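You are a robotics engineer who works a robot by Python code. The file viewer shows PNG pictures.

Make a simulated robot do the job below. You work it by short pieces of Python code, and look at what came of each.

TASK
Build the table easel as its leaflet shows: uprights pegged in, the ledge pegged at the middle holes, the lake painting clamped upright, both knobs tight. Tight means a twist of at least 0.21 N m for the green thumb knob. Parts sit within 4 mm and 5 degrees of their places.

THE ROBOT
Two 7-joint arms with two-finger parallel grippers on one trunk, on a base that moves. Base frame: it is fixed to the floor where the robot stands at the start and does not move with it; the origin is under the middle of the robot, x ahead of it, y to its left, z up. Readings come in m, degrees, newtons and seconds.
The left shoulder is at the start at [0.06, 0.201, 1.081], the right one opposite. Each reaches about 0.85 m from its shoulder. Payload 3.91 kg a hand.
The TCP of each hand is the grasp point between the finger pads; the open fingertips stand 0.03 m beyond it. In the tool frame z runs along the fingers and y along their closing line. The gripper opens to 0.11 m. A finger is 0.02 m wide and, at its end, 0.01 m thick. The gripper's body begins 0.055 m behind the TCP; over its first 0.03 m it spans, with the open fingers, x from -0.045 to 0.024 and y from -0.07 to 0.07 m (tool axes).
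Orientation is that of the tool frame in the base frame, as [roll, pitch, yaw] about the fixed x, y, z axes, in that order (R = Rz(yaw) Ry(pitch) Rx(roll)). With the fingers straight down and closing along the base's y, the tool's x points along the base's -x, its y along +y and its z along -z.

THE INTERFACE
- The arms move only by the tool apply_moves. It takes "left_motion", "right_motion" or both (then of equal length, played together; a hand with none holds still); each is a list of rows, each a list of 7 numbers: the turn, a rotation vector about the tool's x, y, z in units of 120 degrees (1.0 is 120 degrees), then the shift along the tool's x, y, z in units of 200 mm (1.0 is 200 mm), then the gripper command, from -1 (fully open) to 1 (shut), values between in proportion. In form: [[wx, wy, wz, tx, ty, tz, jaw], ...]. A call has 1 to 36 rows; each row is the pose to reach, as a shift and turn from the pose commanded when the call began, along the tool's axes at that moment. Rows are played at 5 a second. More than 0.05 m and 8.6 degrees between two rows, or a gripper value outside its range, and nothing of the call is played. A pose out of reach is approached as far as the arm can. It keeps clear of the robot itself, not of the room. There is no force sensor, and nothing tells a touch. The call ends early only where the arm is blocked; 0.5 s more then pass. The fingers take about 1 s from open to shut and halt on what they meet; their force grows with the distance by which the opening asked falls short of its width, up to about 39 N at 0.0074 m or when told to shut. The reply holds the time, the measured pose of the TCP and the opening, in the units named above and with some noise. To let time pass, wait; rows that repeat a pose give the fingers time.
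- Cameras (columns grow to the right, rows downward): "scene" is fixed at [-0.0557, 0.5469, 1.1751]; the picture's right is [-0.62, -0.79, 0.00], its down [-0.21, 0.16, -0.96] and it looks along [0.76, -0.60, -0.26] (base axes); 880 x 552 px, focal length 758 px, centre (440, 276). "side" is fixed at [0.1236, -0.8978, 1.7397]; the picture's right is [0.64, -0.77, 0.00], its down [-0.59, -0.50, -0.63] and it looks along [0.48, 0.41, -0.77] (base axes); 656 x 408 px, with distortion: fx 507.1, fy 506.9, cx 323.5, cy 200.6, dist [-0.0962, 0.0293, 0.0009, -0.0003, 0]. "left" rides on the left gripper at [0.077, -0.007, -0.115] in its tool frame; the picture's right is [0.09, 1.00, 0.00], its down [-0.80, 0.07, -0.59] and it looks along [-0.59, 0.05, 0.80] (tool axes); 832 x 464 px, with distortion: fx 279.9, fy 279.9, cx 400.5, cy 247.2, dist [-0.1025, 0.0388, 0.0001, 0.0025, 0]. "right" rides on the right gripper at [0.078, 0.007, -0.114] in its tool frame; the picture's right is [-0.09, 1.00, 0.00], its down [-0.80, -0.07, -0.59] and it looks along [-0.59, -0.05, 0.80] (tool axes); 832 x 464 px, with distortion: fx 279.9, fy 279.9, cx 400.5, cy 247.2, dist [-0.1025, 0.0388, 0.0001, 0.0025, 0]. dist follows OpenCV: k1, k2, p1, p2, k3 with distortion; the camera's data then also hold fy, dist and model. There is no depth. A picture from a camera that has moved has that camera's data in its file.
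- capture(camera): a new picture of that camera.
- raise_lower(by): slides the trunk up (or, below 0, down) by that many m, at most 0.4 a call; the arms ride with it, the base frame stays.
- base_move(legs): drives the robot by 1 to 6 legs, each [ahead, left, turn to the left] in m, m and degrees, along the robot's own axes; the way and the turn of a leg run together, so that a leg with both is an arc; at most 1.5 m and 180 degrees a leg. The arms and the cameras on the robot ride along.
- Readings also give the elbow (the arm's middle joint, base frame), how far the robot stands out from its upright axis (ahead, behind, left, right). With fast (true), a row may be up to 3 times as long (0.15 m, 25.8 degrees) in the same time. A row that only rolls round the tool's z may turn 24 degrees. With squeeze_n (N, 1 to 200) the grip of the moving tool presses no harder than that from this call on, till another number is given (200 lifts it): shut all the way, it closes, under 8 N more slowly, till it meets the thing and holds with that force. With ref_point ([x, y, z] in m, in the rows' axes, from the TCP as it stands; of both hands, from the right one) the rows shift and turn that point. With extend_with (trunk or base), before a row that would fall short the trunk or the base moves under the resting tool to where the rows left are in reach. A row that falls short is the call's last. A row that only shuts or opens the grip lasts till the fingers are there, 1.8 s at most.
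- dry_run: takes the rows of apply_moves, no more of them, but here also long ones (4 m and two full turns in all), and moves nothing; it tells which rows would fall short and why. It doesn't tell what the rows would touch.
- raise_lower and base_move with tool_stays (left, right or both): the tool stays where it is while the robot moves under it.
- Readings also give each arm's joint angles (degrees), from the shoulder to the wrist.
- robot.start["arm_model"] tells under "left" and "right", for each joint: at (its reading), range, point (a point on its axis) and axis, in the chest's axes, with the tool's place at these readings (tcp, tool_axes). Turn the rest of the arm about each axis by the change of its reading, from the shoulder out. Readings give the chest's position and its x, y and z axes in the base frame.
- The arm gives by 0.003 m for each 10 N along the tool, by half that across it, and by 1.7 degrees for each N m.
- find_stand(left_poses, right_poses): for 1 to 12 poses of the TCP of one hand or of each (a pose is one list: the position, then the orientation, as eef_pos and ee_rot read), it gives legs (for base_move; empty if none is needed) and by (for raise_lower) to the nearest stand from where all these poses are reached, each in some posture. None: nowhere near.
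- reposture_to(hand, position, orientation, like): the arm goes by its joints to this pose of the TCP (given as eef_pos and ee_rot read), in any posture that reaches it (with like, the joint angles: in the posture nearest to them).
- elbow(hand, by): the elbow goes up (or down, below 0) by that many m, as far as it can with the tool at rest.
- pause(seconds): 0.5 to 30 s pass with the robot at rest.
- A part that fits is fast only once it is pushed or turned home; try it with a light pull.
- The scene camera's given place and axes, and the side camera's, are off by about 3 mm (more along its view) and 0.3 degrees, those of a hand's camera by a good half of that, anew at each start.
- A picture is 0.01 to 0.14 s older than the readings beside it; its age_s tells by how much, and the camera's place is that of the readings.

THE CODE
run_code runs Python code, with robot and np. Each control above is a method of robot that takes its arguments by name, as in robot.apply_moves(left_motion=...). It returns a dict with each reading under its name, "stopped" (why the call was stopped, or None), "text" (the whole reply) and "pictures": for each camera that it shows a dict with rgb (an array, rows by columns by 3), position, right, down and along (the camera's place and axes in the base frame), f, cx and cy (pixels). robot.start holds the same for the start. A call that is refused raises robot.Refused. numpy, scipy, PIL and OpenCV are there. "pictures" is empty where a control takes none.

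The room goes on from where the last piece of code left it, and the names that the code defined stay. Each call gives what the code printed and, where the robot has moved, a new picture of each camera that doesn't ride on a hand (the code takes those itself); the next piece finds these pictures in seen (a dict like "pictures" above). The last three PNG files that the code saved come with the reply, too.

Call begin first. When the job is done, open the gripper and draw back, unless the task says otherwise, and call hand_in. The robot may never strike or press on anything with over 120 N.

Request:
begin()

```text
The code runs in /workdir/runs/start0.
clock: 0.0
left_eef_pos: [0.4453, 0.0025, 1.0799]
left_ee_rot: [-180.0, 0.0, 179.9]
left_grip_width: 0.11
left_joint angles: [-37.5, 34.5, -5.5, 85.3, -14.4, 71.9, 38.5]
left_elbow: [0.2108, 0.1872, 1.3856]
right_eef_pos: [0.3109, -0.3202, 1.01]
right_ee_rot: [-180.0, 0.0, 180.0]
right_grip_width: 0.1103
right_joint angles: [15.4, -0.8, 0.9, 123.8, -24.1, 54.2, -0.8]
right_elbow: [0.0558, -0.3171, 1.3989]
trunk travel left (down, up): [-0.525, 0.065]
robot x, y, heading: [-0.0059, 0.0004, 0.1]
stands out: [0.498, 0.287, 0.298, 0.39]
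chest position: [0.0005, -0.001, 1.081]
chest axes: [[1.0, 0.0, -0.0014], [0.0, 1.0, 0.0008], [0.0014, -0.0008, 1.0]]
at 0 s; pictures: scene, side
```

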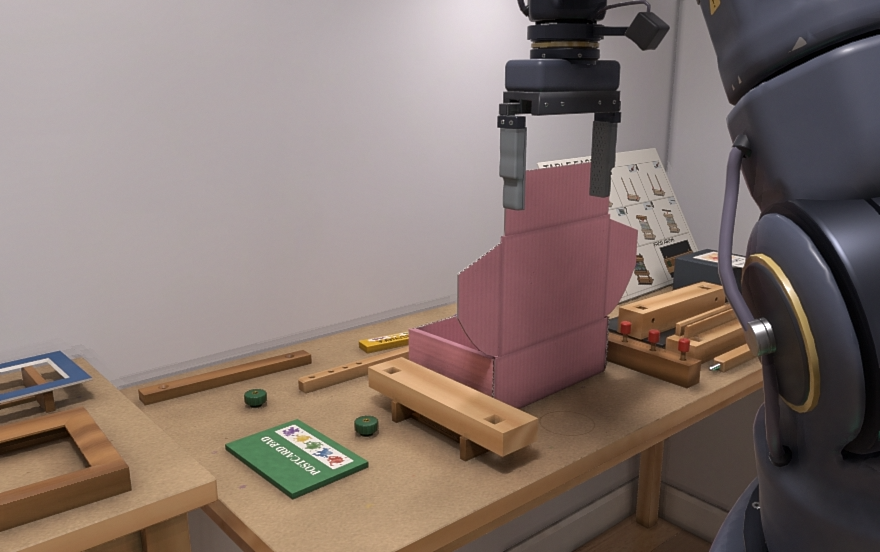

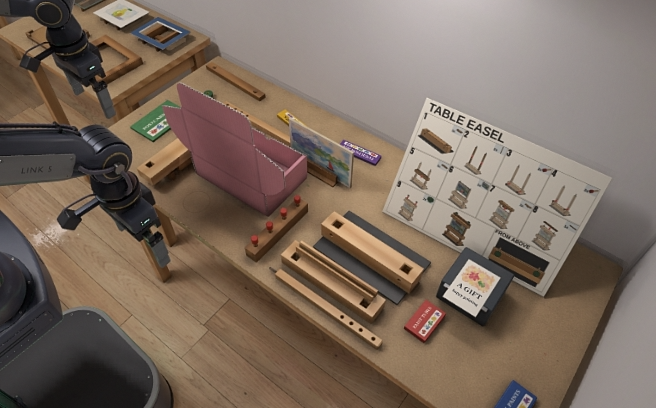

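```python
import json, time
from PIL import Image
print({k:v for k,v in robot.start.items() if k not in('pictures','text')})
for c in ['left','right']:
    r=robot.capture(camera=c)
    p=r['pictures'][c]
    print({k:v for k,v in p.items() if k!='rgb'})
    Image.fromarray(p['rgb']).save(c+'.png')
print({k:{a:b for a,b in v.items() if a!='rgb'} for k,v in robot.start['pictures'].items()})
```

```text
{'stopped': None, 'clock': 0.0, 'left_eef_pos': [0.4453, 0.0025, 1.0799], 'left_ee_rot': [-180.0, 0.0, 179.9], 'left_grip_width': 0.11, 'left_joint angles': [-37.5, 34.5, -5.5, 85.3, -14.4, 71.9, 38.5], 'left_elbow': [0.2108, 0.1872, 1.3856], 'right_eef_pos': [0.3109, -0.3202, 1.01], 'right_ee_rot': [-180.0, 0.0, 180.0], 'right_grip_width': 0.1103, 'right_joint angles': [15.4, -0.8, 0.9, 123.8, -24.1, 54.2, -0.8], 'right_elbow': [0.0558, -0.3171, 1.3989], 'trunk travel left (down, up)': [-0.525, 0.065], 'robot x, y, heading': [-0.0059, 0.0004, 0.1], 'stands out': [0.498, 0.287, 0.298, 0.39], 'chest position': [0.0005, -0.001, 1.081], 'chest axes': [[1.0, 0.0, -0.0014], [0.0, 1.0, 0.0008], [0.0014, -0.0008, 1.0]], 'arm_model': {'left': {'at': [-37.5, 34.55, -5.55, 85.3, -14.39, 71.85, 38.52], 'range': [[-129.0, 129.0], [-84.0, 118.0], [-147.0, 147.0], [2.0, 152.0], [-164.0, 164.0], [-115.0, 115.0], [-172.0, 172.0]], 'point': [[0.0587, 0.1469, -0.151], [0.0585, 0.2022, 0.0002], [0.104, 0.198, 0.0907], [0.2101, 0.1883, 0.3019], [0.2844, 0.1292, 0.271], [0.4423, 0.0036, 0.2053], [0.4425, 0.0035, 0.1353]], 'axis': [[-0.0013, 0.3436, 0.9391], [0.6092, 0.745, -0.2718], [-0.4487, 0.0412, -0.8928], [0.5431, 0.8059, -0.2357], [-0.7441, 0.592, 0.3096], [0.6227, 0.7825, 0.0006], [-0.0019, 0.0008, 1.0]], 'slides': [False, False, False, False, False, False, False], 'tcp': [0.4427, 0.0034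, 0.0003], 'tool_axes': [[-1.0, -0.0001, -0.0019], [-0.0001, 1.0, -0.0008], [0.0019, -0.0008, -1.0]]}, 'right': {'at': [15.37, -0.8, 0.85, 123.82, -24.12, 54.25, -0.76], 'range': [[-129.0, 129.0], [-84.0, 118.0], [-147.0, 147.0], [2.0, 152.0], [-164.0, 164.0], [-115.0, 115.0], [-172.0, 172.0]], 'point': [[0.0587, -0.1455, -0.1508], [0.0585, -0.2006, 0.0005], [0.057, -0.2349, 0.0959], [0.0535, -0.3151, 0.3184], [0.1346, -0.3162, 0.2603], [0.307, -0.3186, 0.1366], [0.3071, -0.3186, 0.0666]], 'axis': [[0.0013, 0.3422, -0.9396], [0.2646, 0.906, 0.3303], [-0.0147, -0.3387, 0.9408], [0.2503, 0.9097, 0.3314], [0.8125, -0.0112, -0.5829], [0.0133, 0.9999, -0.0007], [0.0017, -0.0007, -1.0]], 'slides': [False, False, False, False, False, False, False], 'tcp': [0.3074, -0.3187, -0.0684], 'tool_axes': [[-1.0, 0.0, -0.0017], [0.0, 1.0, -0.0007], [0.0017, -0.0007, -1.0]]}}}
{'position': array([ 0.3699, -0.0048,  1.1951]), 'right': array([-8.730e-02,  9.962e-01,  2.000e-04]), 'down': array([0.8016, 0.0702, 0.5938]), 'along': array([ 0.5915,  0.052 , -0.8047]), 'f': 279.9, 'cx': 400.5, 'cy': 247.2, 'fy': 279.9, 'dist': array([-1.025e-01,  3.880e-02,  1.000e-04,  2.500e-03,  0.000e+00]), 'model': 'radial', 'age_s': 0.045}
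{'position': array([ 0.2316, -0.3123,  1.1239]), 'right': array([0.0881, 0.9961, 0.0034]), 'down': array([ 0.8013, -0.0728,  0.5938]), 'along': array([ 0.5917, -0.0495, -0.8046]), 'f': 279.9, 'cx': 400.5, 'cy': 247.2, 'fy': 279.9, 'dist': array([-1.025e-01,  3.880e-02,  1.000e-04,  2.500e-03,  0.000e+00]), 'model': 'radial', 'age_s': 0.028}
{'scene': {'position': array([-0.0557,  0.5469,  1.1751]), 'right': array([-0.619 , -0.7854,  0.    ]), 'down': array([-0.2068,  0.163 , -0.9647]), 'along': array([ 0.7577, -0.5972, -0.2633]), 'f': 758.3, 'cx': 440.0, 'cy': 276.0, 'age_s': 0.046}, 'right': {'position': array([ 0.2316, -0.3123,  1.1239]), 'right': array([0.0881, 0.9961, 0.0034]), 'down': array([ 0.8013, -0.0728,  0.5938]), 'along': array([ 0.5917, -0.0495, -0.8046]), 'f': 279.9, 'cx': 400.5, 'cy': 247.2, 'fy': 279.9, 'dist': array([-1.025e-01,  3.880e-02,  1.000e-04,  2.500e-03,  0.000e+00]), 'model': 'radial', 'age_s': 0.028}, 'left': {'position': array([ 0.3699, -0.0048,  1.1951]), 'right': array([-8.730e-02,  9.962e-01,  2.000e-04]), 'down': array([0.8016, 0.0702, 0.5938]), 'along': array([ 0.5915,  0.052 , -0.8047]), 'f': 279.9, 'cx': 400.5, 'cy': 247.2, 'fy': 279.9, 'dist': array([-1.025e-01,  3.880e-02,  1.000e-04,  2.500e-03,  0.000e+00]), 'model': 'radial', 'age_s': 0.045}, 'side': {'position': array([ 0.1236, -0.8978,  1.7397]), 'right': array([ 0.6426, -0.7662,  0.    ]), 'down': array([-0.5937, -0.4979, -0.6322]), 'along': array([ 0.4844,  0.4062, -0.7748]), 'f': 507.1, 'cx': 323.5, 'cy': 200.6, 'fy': 506.9, 'dist': array([-0.0962,  0.0293,  0.0009, -0.0003,  0.    ]), 'model': 'radial', 'age_s': 0.04}}
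at 0 s; pictures: left.png, right.png
```

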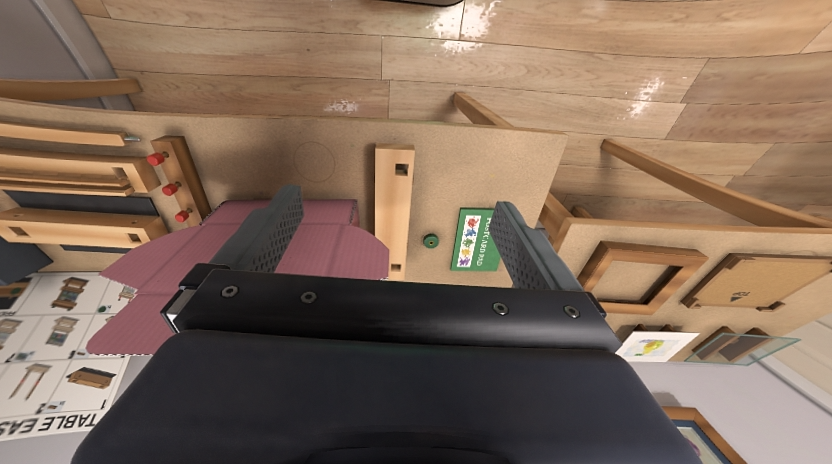

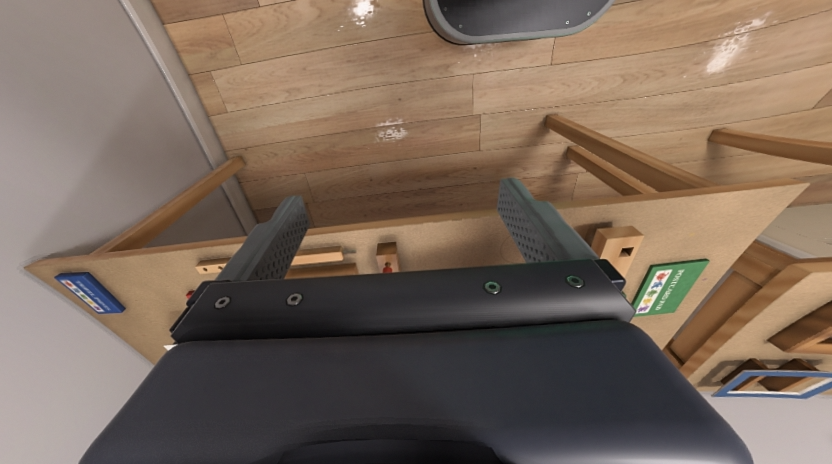

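```python
import cv2
from scipy.spatial.transform import Rotation as Rot
np.set_printoptions(precision=4,suppress=True,linewidth=160)
def Kd(p):
    K=np.array([[p['f'],0,p['cx']],[0,p.get('fy',p['f']),p['cy']],[0,0,1.]])
    return K,np.array(p.get('dist',np.zeros(5)),float)
def camR(p): return np.array([p['right'],p['down'],p['along']],float)
def proj(p,X):
    X=np.atleast_2d(np.array(X,float)); K,d=Kd(p)
    Xc=(X-p['position'])@camR(p).T
    uv,_=cv2.projectPoints(Xc,np.zeros(3),np.zeros(3),K,d)
    return uv[:,0,:]
def ray(p,uv):
    K,d=Kd(p); uv=np.array(uv,float).reshape(-1,1,2)
    n=cv2.undistortPointsIter(uv,K,d,None,None,(cv2.TERM_CRITERIA_COUNT|cv2.TERM_CRITERIA_EPS,50,1e-9))[:,0,:]
    v=np.c_[n,np.ones(len(n))]@camR(p)
    return v/np.linalg.norm(v,axis=1,keepdims=True)
def onz(p,uv,z):
    v=ray(p,uv); t=(z-p['position'][2])/v[:,2]
    return p['position']+v*t[:,None]
def onplane(p,uv,pt,n):
    v=ray(p,uv); n=np.array(n,float); t=((np.array(pt)-p['position'])@n)/(v@n)
    return p['position']+v*t[:,None]
def tri(obs):
    A=np.zeros((3,3));b=np.zeros(3)
    for p,uv in obs:
        v=ray(p,uv)[0];M=np.eye(3)-np.outer(v,v);A+=M;b+=M@p['position']
    X=np.linalg.solve(A,b)
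    return X,[np.round(proj(p,X)[0]-uv,1).tolist() for p,uv in obs]
def zoom(p,box,s,name,grid=True,rot=False):
    rgb=p['rgb'] if isinstance(p,dict) else p
    x0,y0,x1,y1=[int(b) for b in box]
    x0=max(x0,0);y0=max(y0,0);x1=min(x1,rgb.shape[1]);y1=min(y1,rgb.shape[0])
    im=cv2.resize(np.ascontiguousarray(rgb[y0:y1,x0:x1]),None,fx=s,fy=s,interpolation=cv2.INTER_CUBIC)
    if rot: im=np.ascontiguousarray(im[::-1,::-1]); grid=False
    if grid:
        st=10 if s>=5 else (20 if s>=2.5 else 50)
        for x in range((x0//st+1)*st,x1,st):
            X=int((x-x0+.5)*s); cv2.line(im,(X,0),(X,8),(255,255,0),1); cv2.putText(im,str(x),(X-12,20),0,0.38,(255,255,0),1)
        for y in range((y0//st+1)*st,y1,st):
            Y=int((y-y0+.5)*s); cv2.line(im,(0,Y),(8,Y),(255,255,0),1); cv2.putText(im,str(y),(10,Y+4),0,0.38,(255,255,0),1)
        for x in range((x0//st+1)*st,x1,st):
            for y in range((y0//st+1)*st,y1,st):
                cv2.circle(im,(int((x-x0+.5)*s),int((y-y0+.5)*s)),1,(0,255,255),-1)
    Image.fromarray(im).save(name)
S0=robot.start['pictures']['side'];C0=robot.start['pictures']['scene']
zoom(S0,(370,85,630,310),4,'a.png',False)
zoom(S0,(120,50,450,360),3.4,'b.png',False)
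zoom(C0,(340,130,780,480),2.5,'c.png',False)
```

```text
at 0 s; pictures: a.png, b.png, c.png
```

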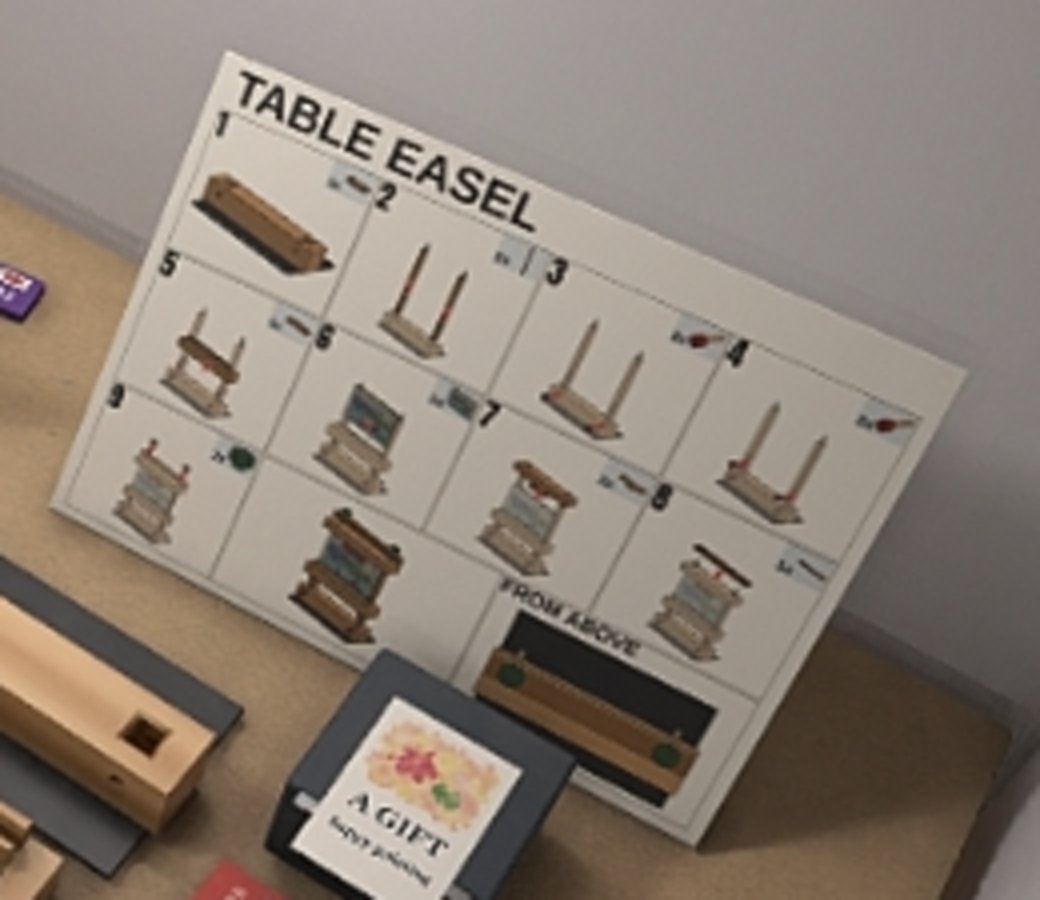

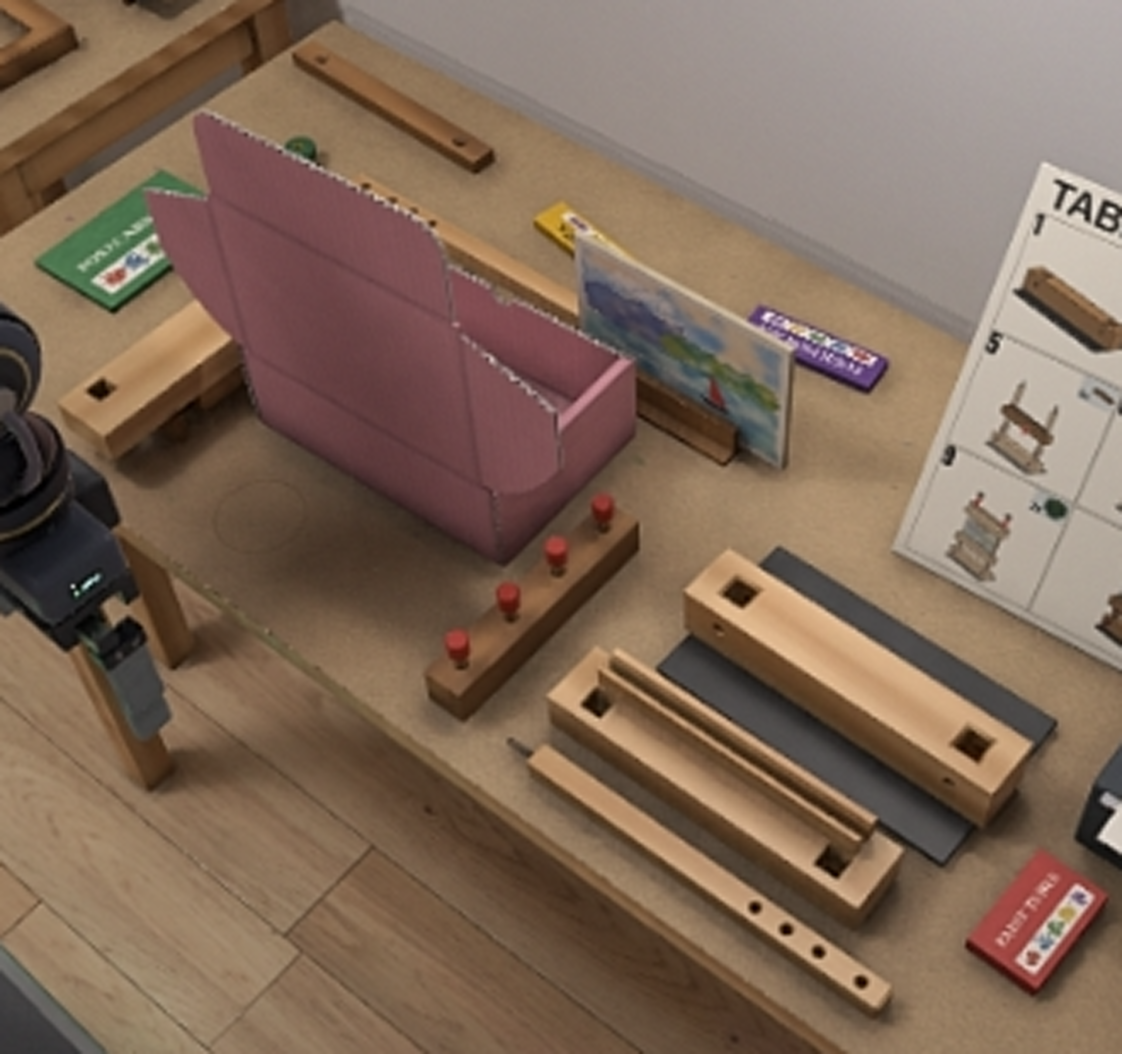

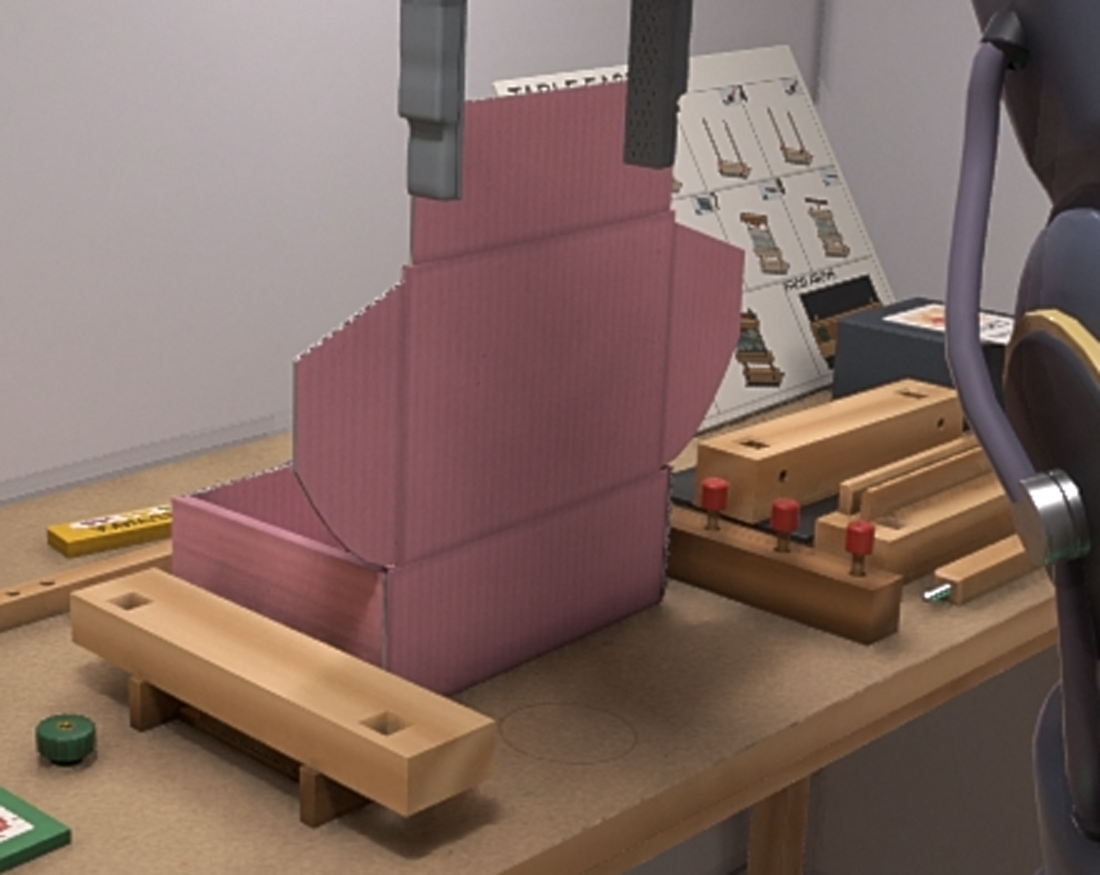

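```python
def sb(x,y): return (120+x/3.4-.35,50+y/3.4-.35)
def sc(x,y): return (340+x/2.5-.3,130+y/2.5-.3)
def sa(x,y): return (370+x/4-.4,85+y/4-.4)
print('peg1',tri([(S0,sb(457,640)),(C0,sc(860,528))]))
print('peg2',tri([(S0,sb(508,593)),(C0,sc(785,504))]))
print('peg3',tri([(S0,sb(556,546)),(C0,sc(714,484))]))
print('basehole1',tri([(S0,sb(740,592)),(C0,sc(757,443))]))
print('basehole2',tri([(S0,sb(973,745)),(C0,sc(911,394))]))
print('clamphole',tri([(S0,sb(99,389)),(C0,sc(382,724))]))
print('pegblock corner',tri([(S0,sb(462,716)),(C0,sc(897,631))]))
print('box corner',tri([(S0,sb(505,564)),(C0,sc(664,602))]))
print('leaflet top r',tri([(S0,sa(966,371)),(C0,sc(787,45))]))
print('leaflet top l',tri([(S0,sa(226,50)),(C0,sc(494,82))]))
print('box top l',tri([(S0,sb(200,112)),(C0,sc(420,105))]))
print('knob',tri([(S0,sb(300,146)),(C0,(255.5,393))]))
```

```text
peg1 (array([ 0.5273, -0.355 ,  0.8014]), [[0.1, -0.4], [0.6, 0.4]])
peg2 (array([ 0.5774, -0.354 ,  0.8019]), [[0.2, -0.6], [0.8, 0.6]])
peg3 (array([ 0.6278, -0.3514,  0.8016]), [[0.1, -0.4], [0.5, 0.4]])
basehole1 (array([ 0.685 , -0.4692,  0.7906]), [[0.1, -0.3], [0.3, 0.3]])
basehole2 (array([ 0.6902, -0.6595,  0.7879]), [[0.4, -1.4], [1.4, 1.0]])
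clamphole (array([0.5169, 0.0206, 0.7971]), [[0.0, -0.1], [0.2, 0.2]])
pegblock corner (array([ 0.5082, -0.3691,  0.7421]), [[-0.1, 0.3], [-0.4, -0.3]])
box corner (array([ 0.6217, -0.3005,  0.7411]), [[-0.1, 0.4], [-0.6, -0.6]])
leaflet top r (array([ 1.0084, -0.9151,  1.0008]), [[0.2, -1.1], [0.7, 0.7]])
leaflet top l (array([ 0.9669, -0.495 ,  1.0034]), [[0.0, -0.2], [0.1, 0.1]])
box top l (array([ 0.6055, -0.0789,  1.0551]), [[-0.0, -1.0], [1.1, 1.4]])
knob (array([0.8355, 0.1605, 0.7577]), [[0.0, 0.5], [-0.8, -1.0]])
at 0 s; pictures: none, as the robot has not moved
```

```python
def ortho(p,xr,yr,z,res,name=None,st=0.05):
    # image up = +x, image right = -y
    xs=np.arange(xr[1],xr[0],-res); ys=np.arange(yr[1],yr[0],-res)
    Xg,Yg=np.meshgrid(xs,ys,indexing='ij')
    P=np.c_[Xg.ravel(),Yg.ravel(),np.full(Xg.size,z)]
    im=sample(p,P,Xg.shape)
    if st:
        for x in np.arange(np.ceil(xr[0]/st)*st,xr[1],st):
            Y=int(round((xr[1]-x)/res)); cv2.putText(im,'%.3g'%x,(0,Y+4),0,0.4,(255,255,0),1)
            for y in np.arange(np.ceil(yr[0]/st)*st,yr[1],st):
                X=int(round((yr[1]-y)/res)); cv2.circle(im,(X,Y),1,(0,255,255),-1)
        for y in np.arange(np.ceil(yr[0]/st)*st,yr[1],st):
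            X=int(round((yr[1]-y)/res)); cv2.putText(im,'%.3g'%round(y,4),(X-16,12),0,0.38,(255,255,0),1)
    if name: Image.fromarray(im).save(name)
    return im
def fproj(p,X):
    K,d=Kd(p); Xc=(X-p['position'])@camR(p).T
    z=np.where(Xc[:,2]>1e-4,Xc[:,2],1e-4); x=Xc[:,0]/z;y=Xc[:,1]/z; r2=x*x+y*y
    bad=r2>4.5
    k=1+d[0]*r2+d[1]*r2*r2
    xd=x*k+2*d[2]*x*y+d[3]*(r2+2*x*x); yd=y*k+d[2]*(r2+2*y*y)+2*d[3]*x*y
    uv=np.c_[K[0,0]*xd+K[0,2],K[1,1]*yd+K[1,2]]; uv[bad]=-100
    return uv
def sample(p,P,shape):
    uv=fproj(p,P).astype(np.float32)
    return cv2.remap(np.ascontiguousarray(p['rgb']),uv[:,0].reshape(shape),uv[:,1].reshape(shape),cv2.INTER_CUBIC)
ortho(S0,(0.35,1.15),(-1.15,0.55),0.742,0.0012,'a.png',0.1);
ortho(C0,(0.35,1.15),(-0.75,0.65),0.742,0.0012,'b.png',0.1);
```

```text
at 0 s; pictures: a.png, b.png
```

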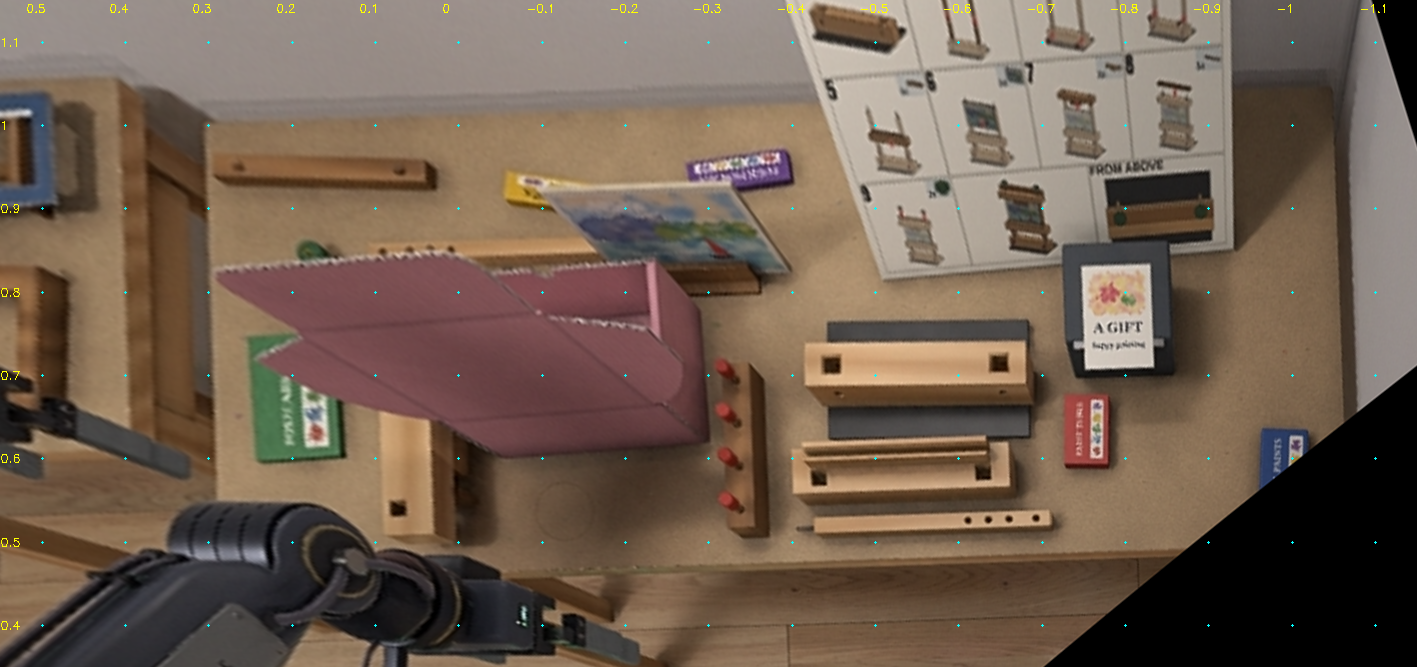

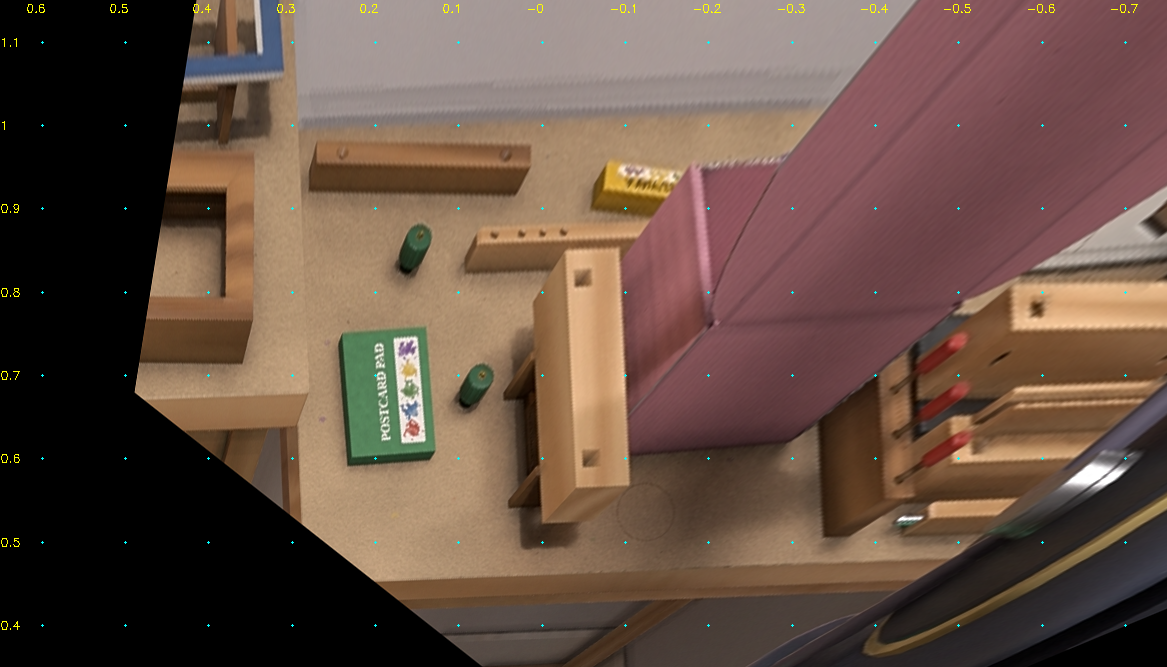

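```python
from scipy.spatial.transform import Slerp
ST={'last':robot.start}
def R_of(e): return Rot.from_euler('xyz',e,degrees=True).as_matrix()
def E_of(R): return Rot.from_matrix(R).as_euler('xyz',degrees=True)
def Rx(a): return Rot.from_euler('x',a,degrees=True).as_matrix()
def Ry(a): return Rot.from_euler('y',a,degrees=True).as_matrix()
def Rz(a): return Rot.from_euler('z',a,degrees=True).as_matrix()
DOWN=np.diag([-1.,1,-1])
def meas(h,r=None):
    r=r or ST['last']; return np.array(r[h+'_eef_pos'],float),R_of(r[h+'_ee_rot'])
CMD={h:list(meas(h)) for h in('left','right')}
JAW={'left':-1.,'right':-1.}
def upd(r):
    ST['last']={**ST['last'],**{k:v for k,v in r.items() if k!='pictures'}}; return r
def sync(h=None):
    for k in ([h] if h else ['left','right']): CMD[k]=list(meas(k))
def jw(w): return float(np.clip(1-2*w/0.11,-1,1))
def show(h):
    r=ST['last']; p,R=meas(h)
    print(h,'pos',p,'rot',r[h+'_ee_rot'],'w',r[h+'_grip_width'],'q',r[h+'_joint angles'],'| err mm',np.round((p-CMD[h][0])*1000,1),'deg',np.round(np.degrees(Rot.from_matrix(R@CMD[h][1].T).as_rotvec()),2))
def interp(p0,R0,p1,R1,step,astep):
    ang=np.degrees(Rot.from_matrix(R0.T@R1).magnitude()); d=np.linalg.norm(p1-p0)
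    n=max(1,int(np.ceil(max(d/step,ang/astep)-1e-9))); rv=Rot.from_matrix(R0.T@R1).as_rotvec()
    return [(p0+(p1-p0)*k/n,R0@Rot.from_rotvec(rv*k/n).as_matrix()) for k in range(1,n+1)]
def rows_of(h,poses,jaws,base=None):
    p0,R0=base or CMD[h]
    return [list(np.degrees(Rot.from_matrix(R0.T@R).as_rotvec())/120)+list(R0.T@(p-p0)/0.2)+[j] for (p,R),j in zip(poses,jaws)]
def play(h,poses,jaws=None,quiet=False,**kw):
    if jaws is None: jaws=[JAW[h]]*len(poses)
    for i in range(0,len(poses),36):
        ps=poses[i:i+36]; js=jaws[i:i+36]
        rows=[[float(v) for v in r] for r in rows_of(h,ps,js)]
        r=upd(robot.apply_moves(**{h+'_motion':rows},**kw))
        JAW[h]=js[-1]
        if r['stopped']:
            print('STOPPED',r['stopped']); sync(h); show(h); raise RuntimeError('stopped')
        CMD[h]=[ps[-1][0].copy(),ps[-1][1].copy()]
        if 'short' in r['text']: print(r['text'])
    if not quiet: show(h)
    return r
def path(h,wps,step=0.03,astep=7):
    p,R=CMD[h]; out=[]
    for w in wps:
        p1=p if w[0] is None else np.array(w[0],float); R1=R if w[1] is None else w[1]
        out+=interp(p,R,p1,R1,step,astep); p,R=p1,R1
    return out
def go(h,p=None,R=None,step=0.03,astep=7,**kw): return play(h,path(h,[(p,R)],step,astep),**kw)
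def gow(h,wps,step=0.03,astep=7,**kw): return play(h,path(h,wps,step,astep),**kw)
def rel(h,d,step=0.02,**kw): return go(h,CMD[h][0]+np.array(d,float),None,step,**kw)
def grip(h,j,n=1,**kw): return play(h,[tuple(CMD[h])]*n,[j]*n,**kw)
def dry(h,wps):
    ps=path(h,wps,0.1,20)
    r=robot.dry_run(**{h+'_motion':[[float(v) for v in x] for x in rows_of(h,ps,[JAW[h]]*len(ps))]})
    print(r['text']); return r
PICS={}
def cap(c,name=None,rot=False,s=1):
    r=upd(robot.capture(camera=c)); p=r['pictures'][c]
    if c in('left','right'): p['tcp']=meas(c)
    if name:
        PICS[name]=p; zoom(p,(0,0,2000,2000),s,name+'.png',grid=False,rot=rot)
    return p
AM=robot.start['arm_model']
def fk(h,q,chest=None,full=False):
    m=AM[h]; R=np.eye(3); t=np.zeros(3); pts=[];axs=[]
    for i in range(7):
        a=np.array(m['axis'][i]);a=a/np.linalg.norm(a); pt=np.array(m['point'][i])
        pts.append(R@pt+t); axs.append(R@a)
        Ri=Rot.from_rotvec(a*np.radians(q[i]-m['at'][i])).as_matrix()
        t=t+R@(pt-Ri@pt); R=R@Ri
    cp,cR=chest or chest_now()
    T=np.array(m['tool_axes']).T
    P=cp+cR@(R@np.array(m['tcp'])+t); Rt=cR@R@T
    if full: return P,Rt,np.array([cp+cR@x for x in pts]),np.array([cR@x for x in axs])
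    return P,Rt
def chest_now():
    r=ST['last']; return np.array(r['chest position']),np.array(r['chest axes']).T
for h in CMD: print(fk(h,ST['last'][h+'_joint angles']))
L0=robot.start['pictures']['left'];R0_=robot.start['pictures']['right']
print(onz(L0,[(455,95),(138,85),(603,143),(420,3)],0)); print(onz(R0_,[(547,120),(567,152),(242,161),(712,135),(480,44),(425,10),(605,10)],0))
dry('left',[((0.55,0.15,1.15),DOWN)])
```

```text
(array([0.443 , 0.0023, 1.0811]), array([[-1.    ,  0.0008,  0.0005],
       [ 0.0008,  1.    , -0.0003],
       [-0.0005, -0.0002, -1.    ]]))
(array([ 0.3082, -0.3196,  1.012 ]), array([[-1.    , -0.0007,  0.0016],
       [-0.0007,  1.    ,  0.0003],
       [-0.0016,  0.0003, -1.    ]]))
[[ 0.5006  0.2177  0.    ]
 [ 0.552  -1.0241  0.    ]
 [ 0.6127  0.8956  0.    ]
 [ 0.2302  0.0467  0.    ]]
[[ 0.5014  0.2339  0.    ]
 [ 0.6339  0.3442  0.    ]
 [ 0.5494 -1.0062  0.    ]
 [ 0.6091  0.9206  0.    ]
 [ 0.2365 -0.0422  0.    ]
 [ 0.1301 -0.223   0.    ]
 [ 0.1769  0.3504  0.    ]]
every row is in reach
at 0 s; pictures: scene, side
```

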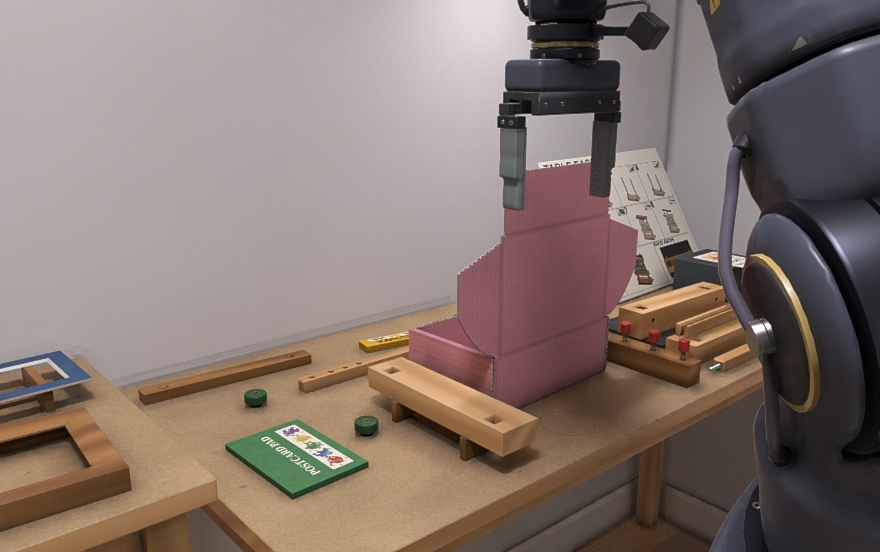

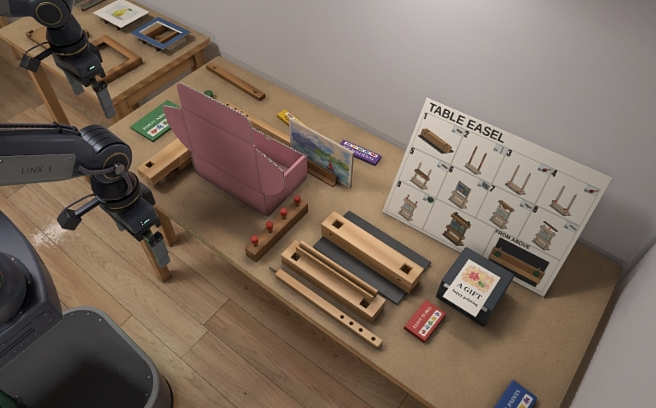

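```python
def tilt(a,yaw=0): return Rz(yaw)@Ry(-a)@DOWN
gow('left',[((0.45,0.17,1.08),DOWN),((0.60,0.17,1.0),tilt(10))])
cap('left','L1',rot=True,s=1.5)
go('left',(0.70,0.17,1.0),tilt(30))
cap('left','L2',rot=True,s=1.5)
go('left',(0.70,0.14,1.06),tilt(35,-40))
cap('left','L3',rot=True,s=1.5);
```

```text
left pos [0.5987 0.171  0.9989] rot [179.9, 9.6, 179.9] w 0.11 q [-14.1, 43.3, -10.5, 74.7, -16.6, 55.9, 13.6] | err mm [-1.3  1.  -1.1] deg [ 0.1   0.4  -0.08]
left pos [0.6992 0.1712 0.9991] rot [179.8, 29.7, 179.8] w 0.11 q [-13.1, 50.2, -12.3, 66.4, -19.9, 37.0, 15.1] | err mm [-0.8  1.2 -0.9] deg [ 0.17  0.3  -0.1 ]
left pos [0.6981 0.1399 1.061 ] rot [-179.9, 35.3, 140.0] w 0.11 q [3.8, 47.8, 15.8, 59.0, -12.9, 48.1, -34.2] | err mm [-1.9 -0.1  1. ] deg [-0.26 -0.18 -0.06]
at 7 s; pictures: scene, side, L1.png, L2.png, L3.png
```

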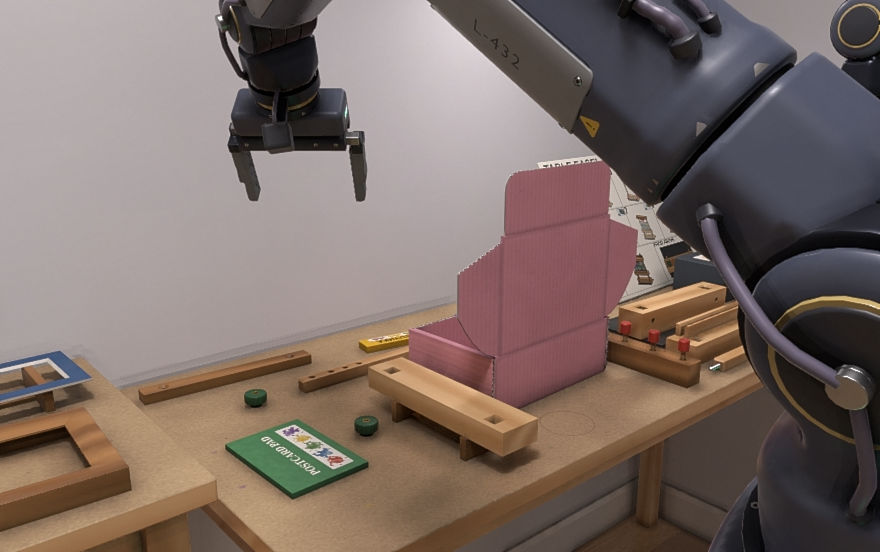

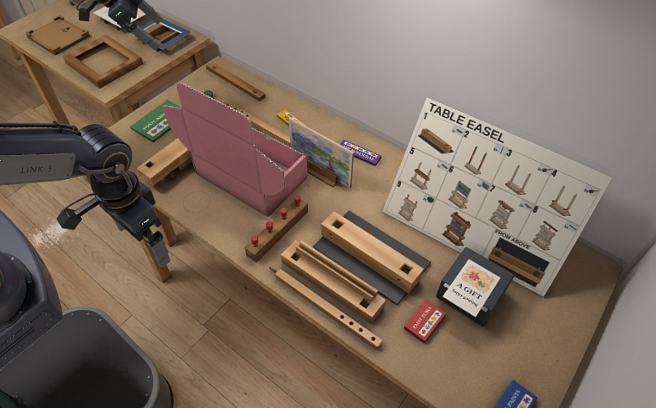

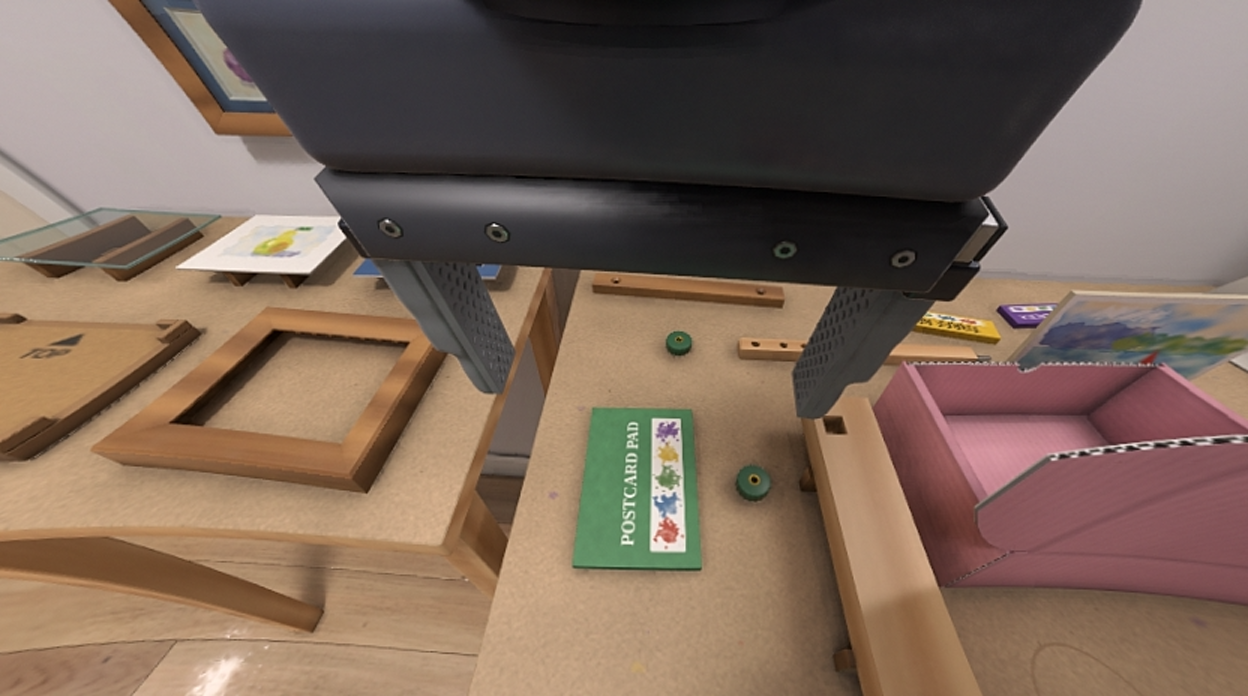

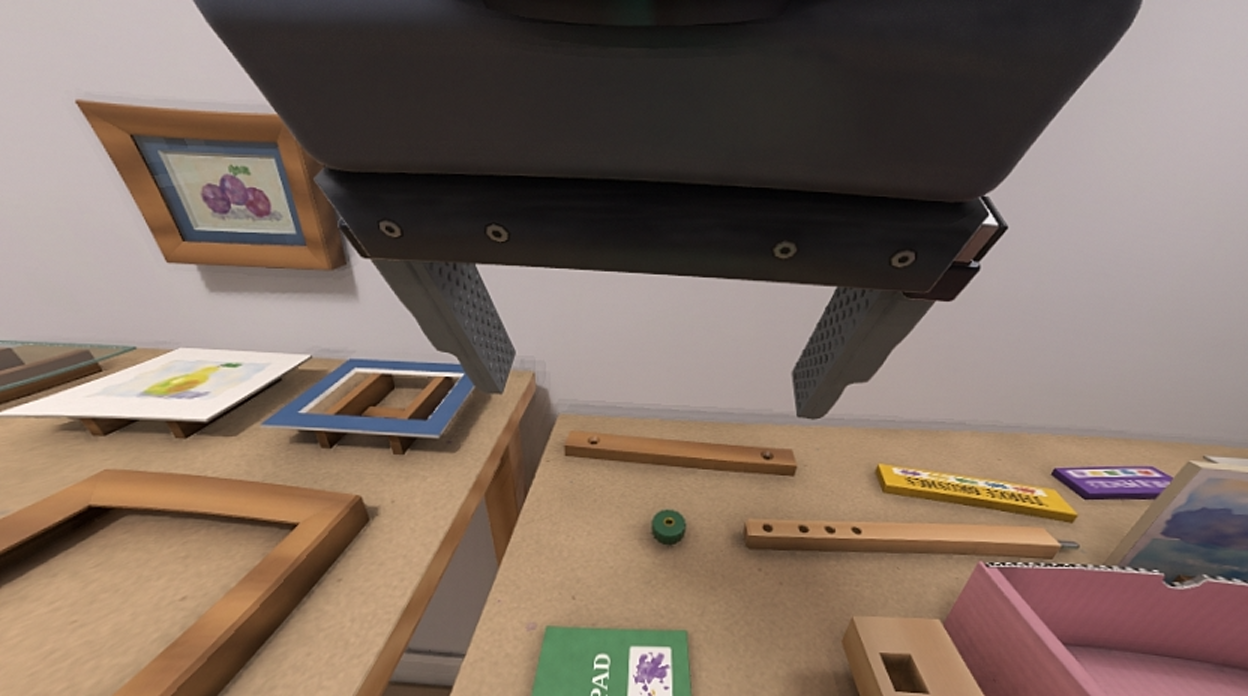

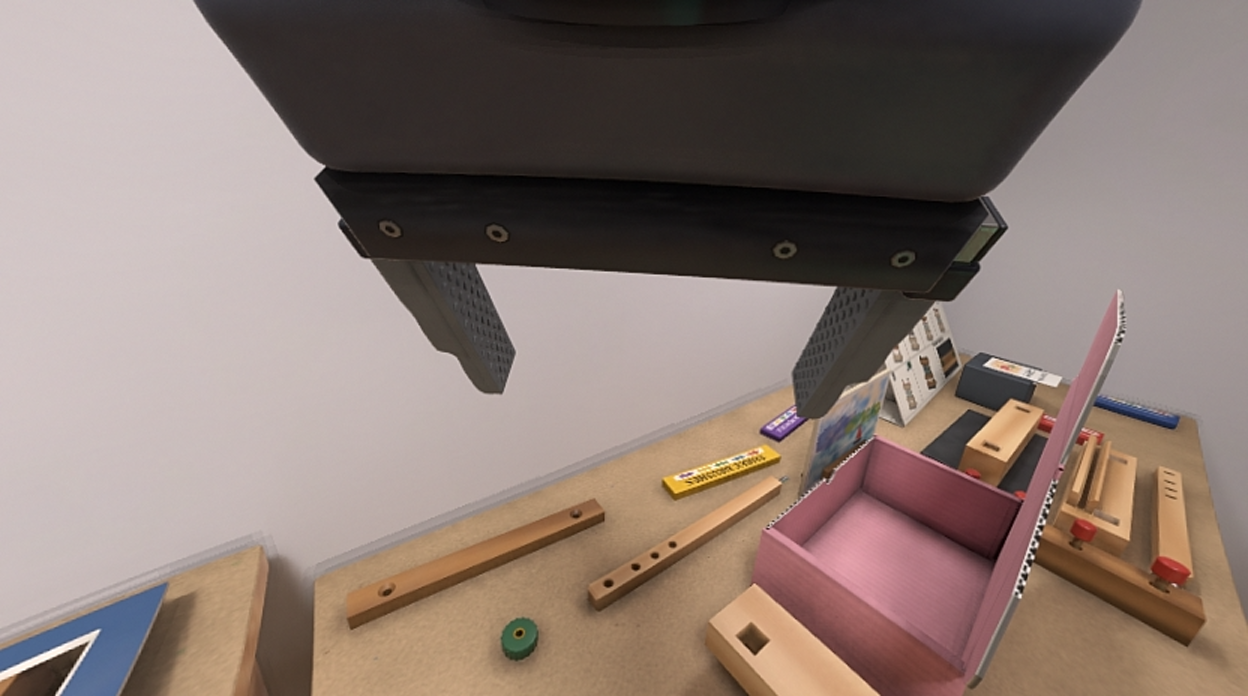

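```python
gow('left',[((0.55,0.2,1.1),tilt(10)),((0.3,0.28,1.08),DOWN)])
def base(legs,**kw):
    r=upd(robot.base_move(legs=legs,**kw)); sync(); print(r['stopped'],r['robot x, y, heading'],r['stands out'],r['chest position']); return r
def lift(by,**kw):
    r=upd(robot.raise_lower(by=by,**kw)); sync(); print(r['stopped'],r['chest position'],r['trunk travel left (down, up)']); return r
go('right',(0.31,-0.28,1.08),DOWN)
r=base([[0.1,-0.47,0]])
print(r['text'])
```

```text
left pos [0.2984 0.2792 1.0819] rot [179.8, 0.1, -179.8] w 0.11 q [-8.8, -9.0, -8.1, 120.5, -22.9, 70.1, 9.2] | err mm [-1.6 -0.8  1.9] deg [ 0.2 -0.1  0.2]
right pos [ 0.3091 -0.2778  1.082 ] rot [-180.0, 0.0, 180.0] w 0.1103 q [9.1, -7.2, 7.9, 118.8, -20.5, 69.2, 6.3] | err mm [-0.9  2.2  2. ] deg [-0.  0. -0.]
None [0.0992, -0.4755, 0.4] [0.354, 0.287, 0.39, 0.372] [0.1026, -0.4716, 1.08]
clock: 14.3
left_eef_pos: [0.3997, -0.1899, 1.0805]
left_ee_rot: [179.8, 0.0, -179.3]
left_grip_width: 0.11
left_joint angles: [-8.8, -8.9, -8.2, 120.4, -22.8, 70.1, 9.0]
left_elbow: [0.1066, -0.1494, 1.3925]
right_eef_pos: [0.414, -0.7464, 1.0822]
right_ee_rot: [179.9, -0.1, -179.4]
right_grip_width: 0.1103
right_joint angles: [9.1, -7.1, 7.8, 118.7, -20.4, 69.2, 6.0]
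right_elbow: [0.1238, -0.7834, 1.3979]
trunk travel left (down, up): [-0.525, 0.065]
robot x, y, heading: [0.0992, -0.4755, 0.4]
stands out: [0.354, 0.287, 0.39, 0.372]
chest position: [0.1026, -0.4716, 1.08]
chest axes: [[1.0, 0.0097, -0.0005], [-0.0097, 1.0, -0.0006], [0.0005, 0.0007, 1.0]]
at 14 s; pictures: scene, side
```

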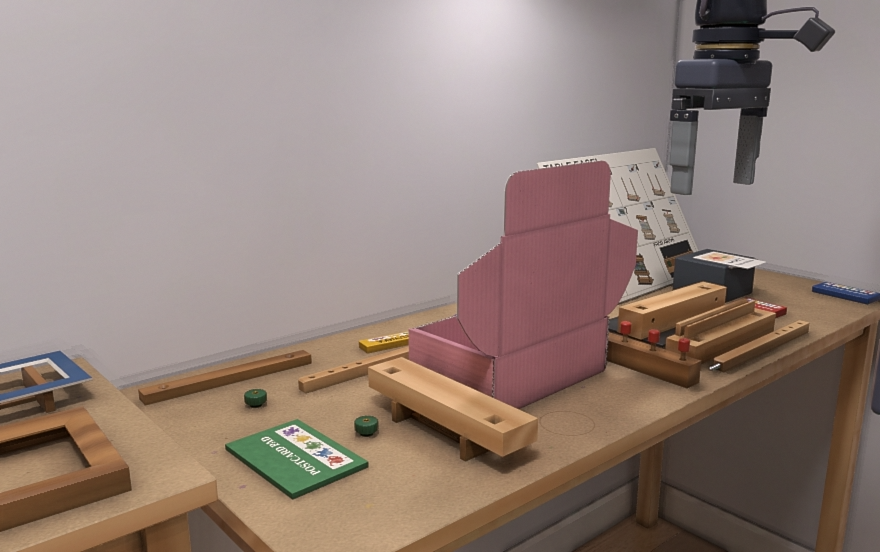

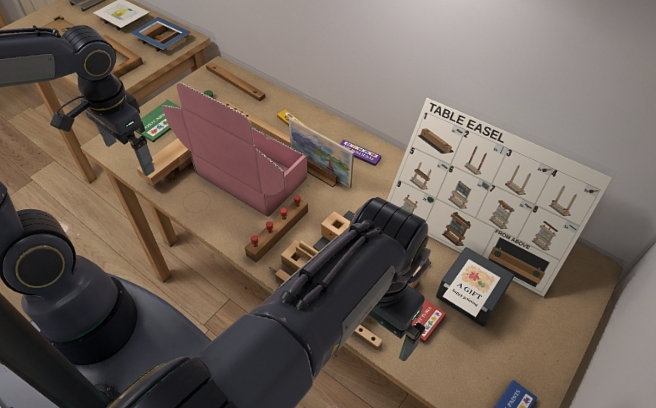

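```python
go('right',(0.80,-0.60,0.98),tilt(42,4))
cap('right','F1')
go('right',(0.82,-0.80,0.98),tilt(42,4))
cap('right','F2')
TL=np.array([0.9669,-0.495,1.0034]);TR=np.array([1.0084,-0.9151,1.0008]);BL=onz(S0,[sa(50,505)],0.743)[0]
print(BL)
def rect(p,o,u,v,W,H,res,name=None):
    a=np.arange(0,W,res);b=np.arange(0,H,res);B,A=np.meshgrid(b,a,indexing='ij')
    P=o+A.reshape(-1,1)*u+B.reshape(-1,1)*v
    im=sample(p,P,A.shape)
    if name: Image.fromarray(im).save(name)
    return im
un=lambda v:np.array(v,float)/np.linalg.norm(v)
lu=un(TR-TL);lv=un(BL-TL)
rect(PICS['F1'],TL,lu,lv,0.25,0.3,0.00028,'a.png');rect(PICS['F2'],TL+lu*0.18,lu,lv,0.25,0.3,0.00028,'b.png');
```

```text
right pos [ 0.799  -0.6021  0.9804] rot [179.9, 41.7, -175.9] w 0.1103 q [-10.0, 49.1, -3.0, 78.6, -55.8, 19.6, 45.7] | err mm [-1.  -2.1  0.4] deg [0.05 0.3  0.17]
right pos [ 0.8188 -0.7999  0.9812] rot [179.9, 41.7, -176.0] w 0.1103 q [24.8, 48.7, 22.7, 68.2, -45.1, 25.6, 6.9] | err mm [-1.2  0.1  1.2] deg [0.05 0.3  0.07]
[ 0.8155 -0.5087  0.743 ]
at 21 s; pictures: scene, side, F2.png, a.png, b.png
```

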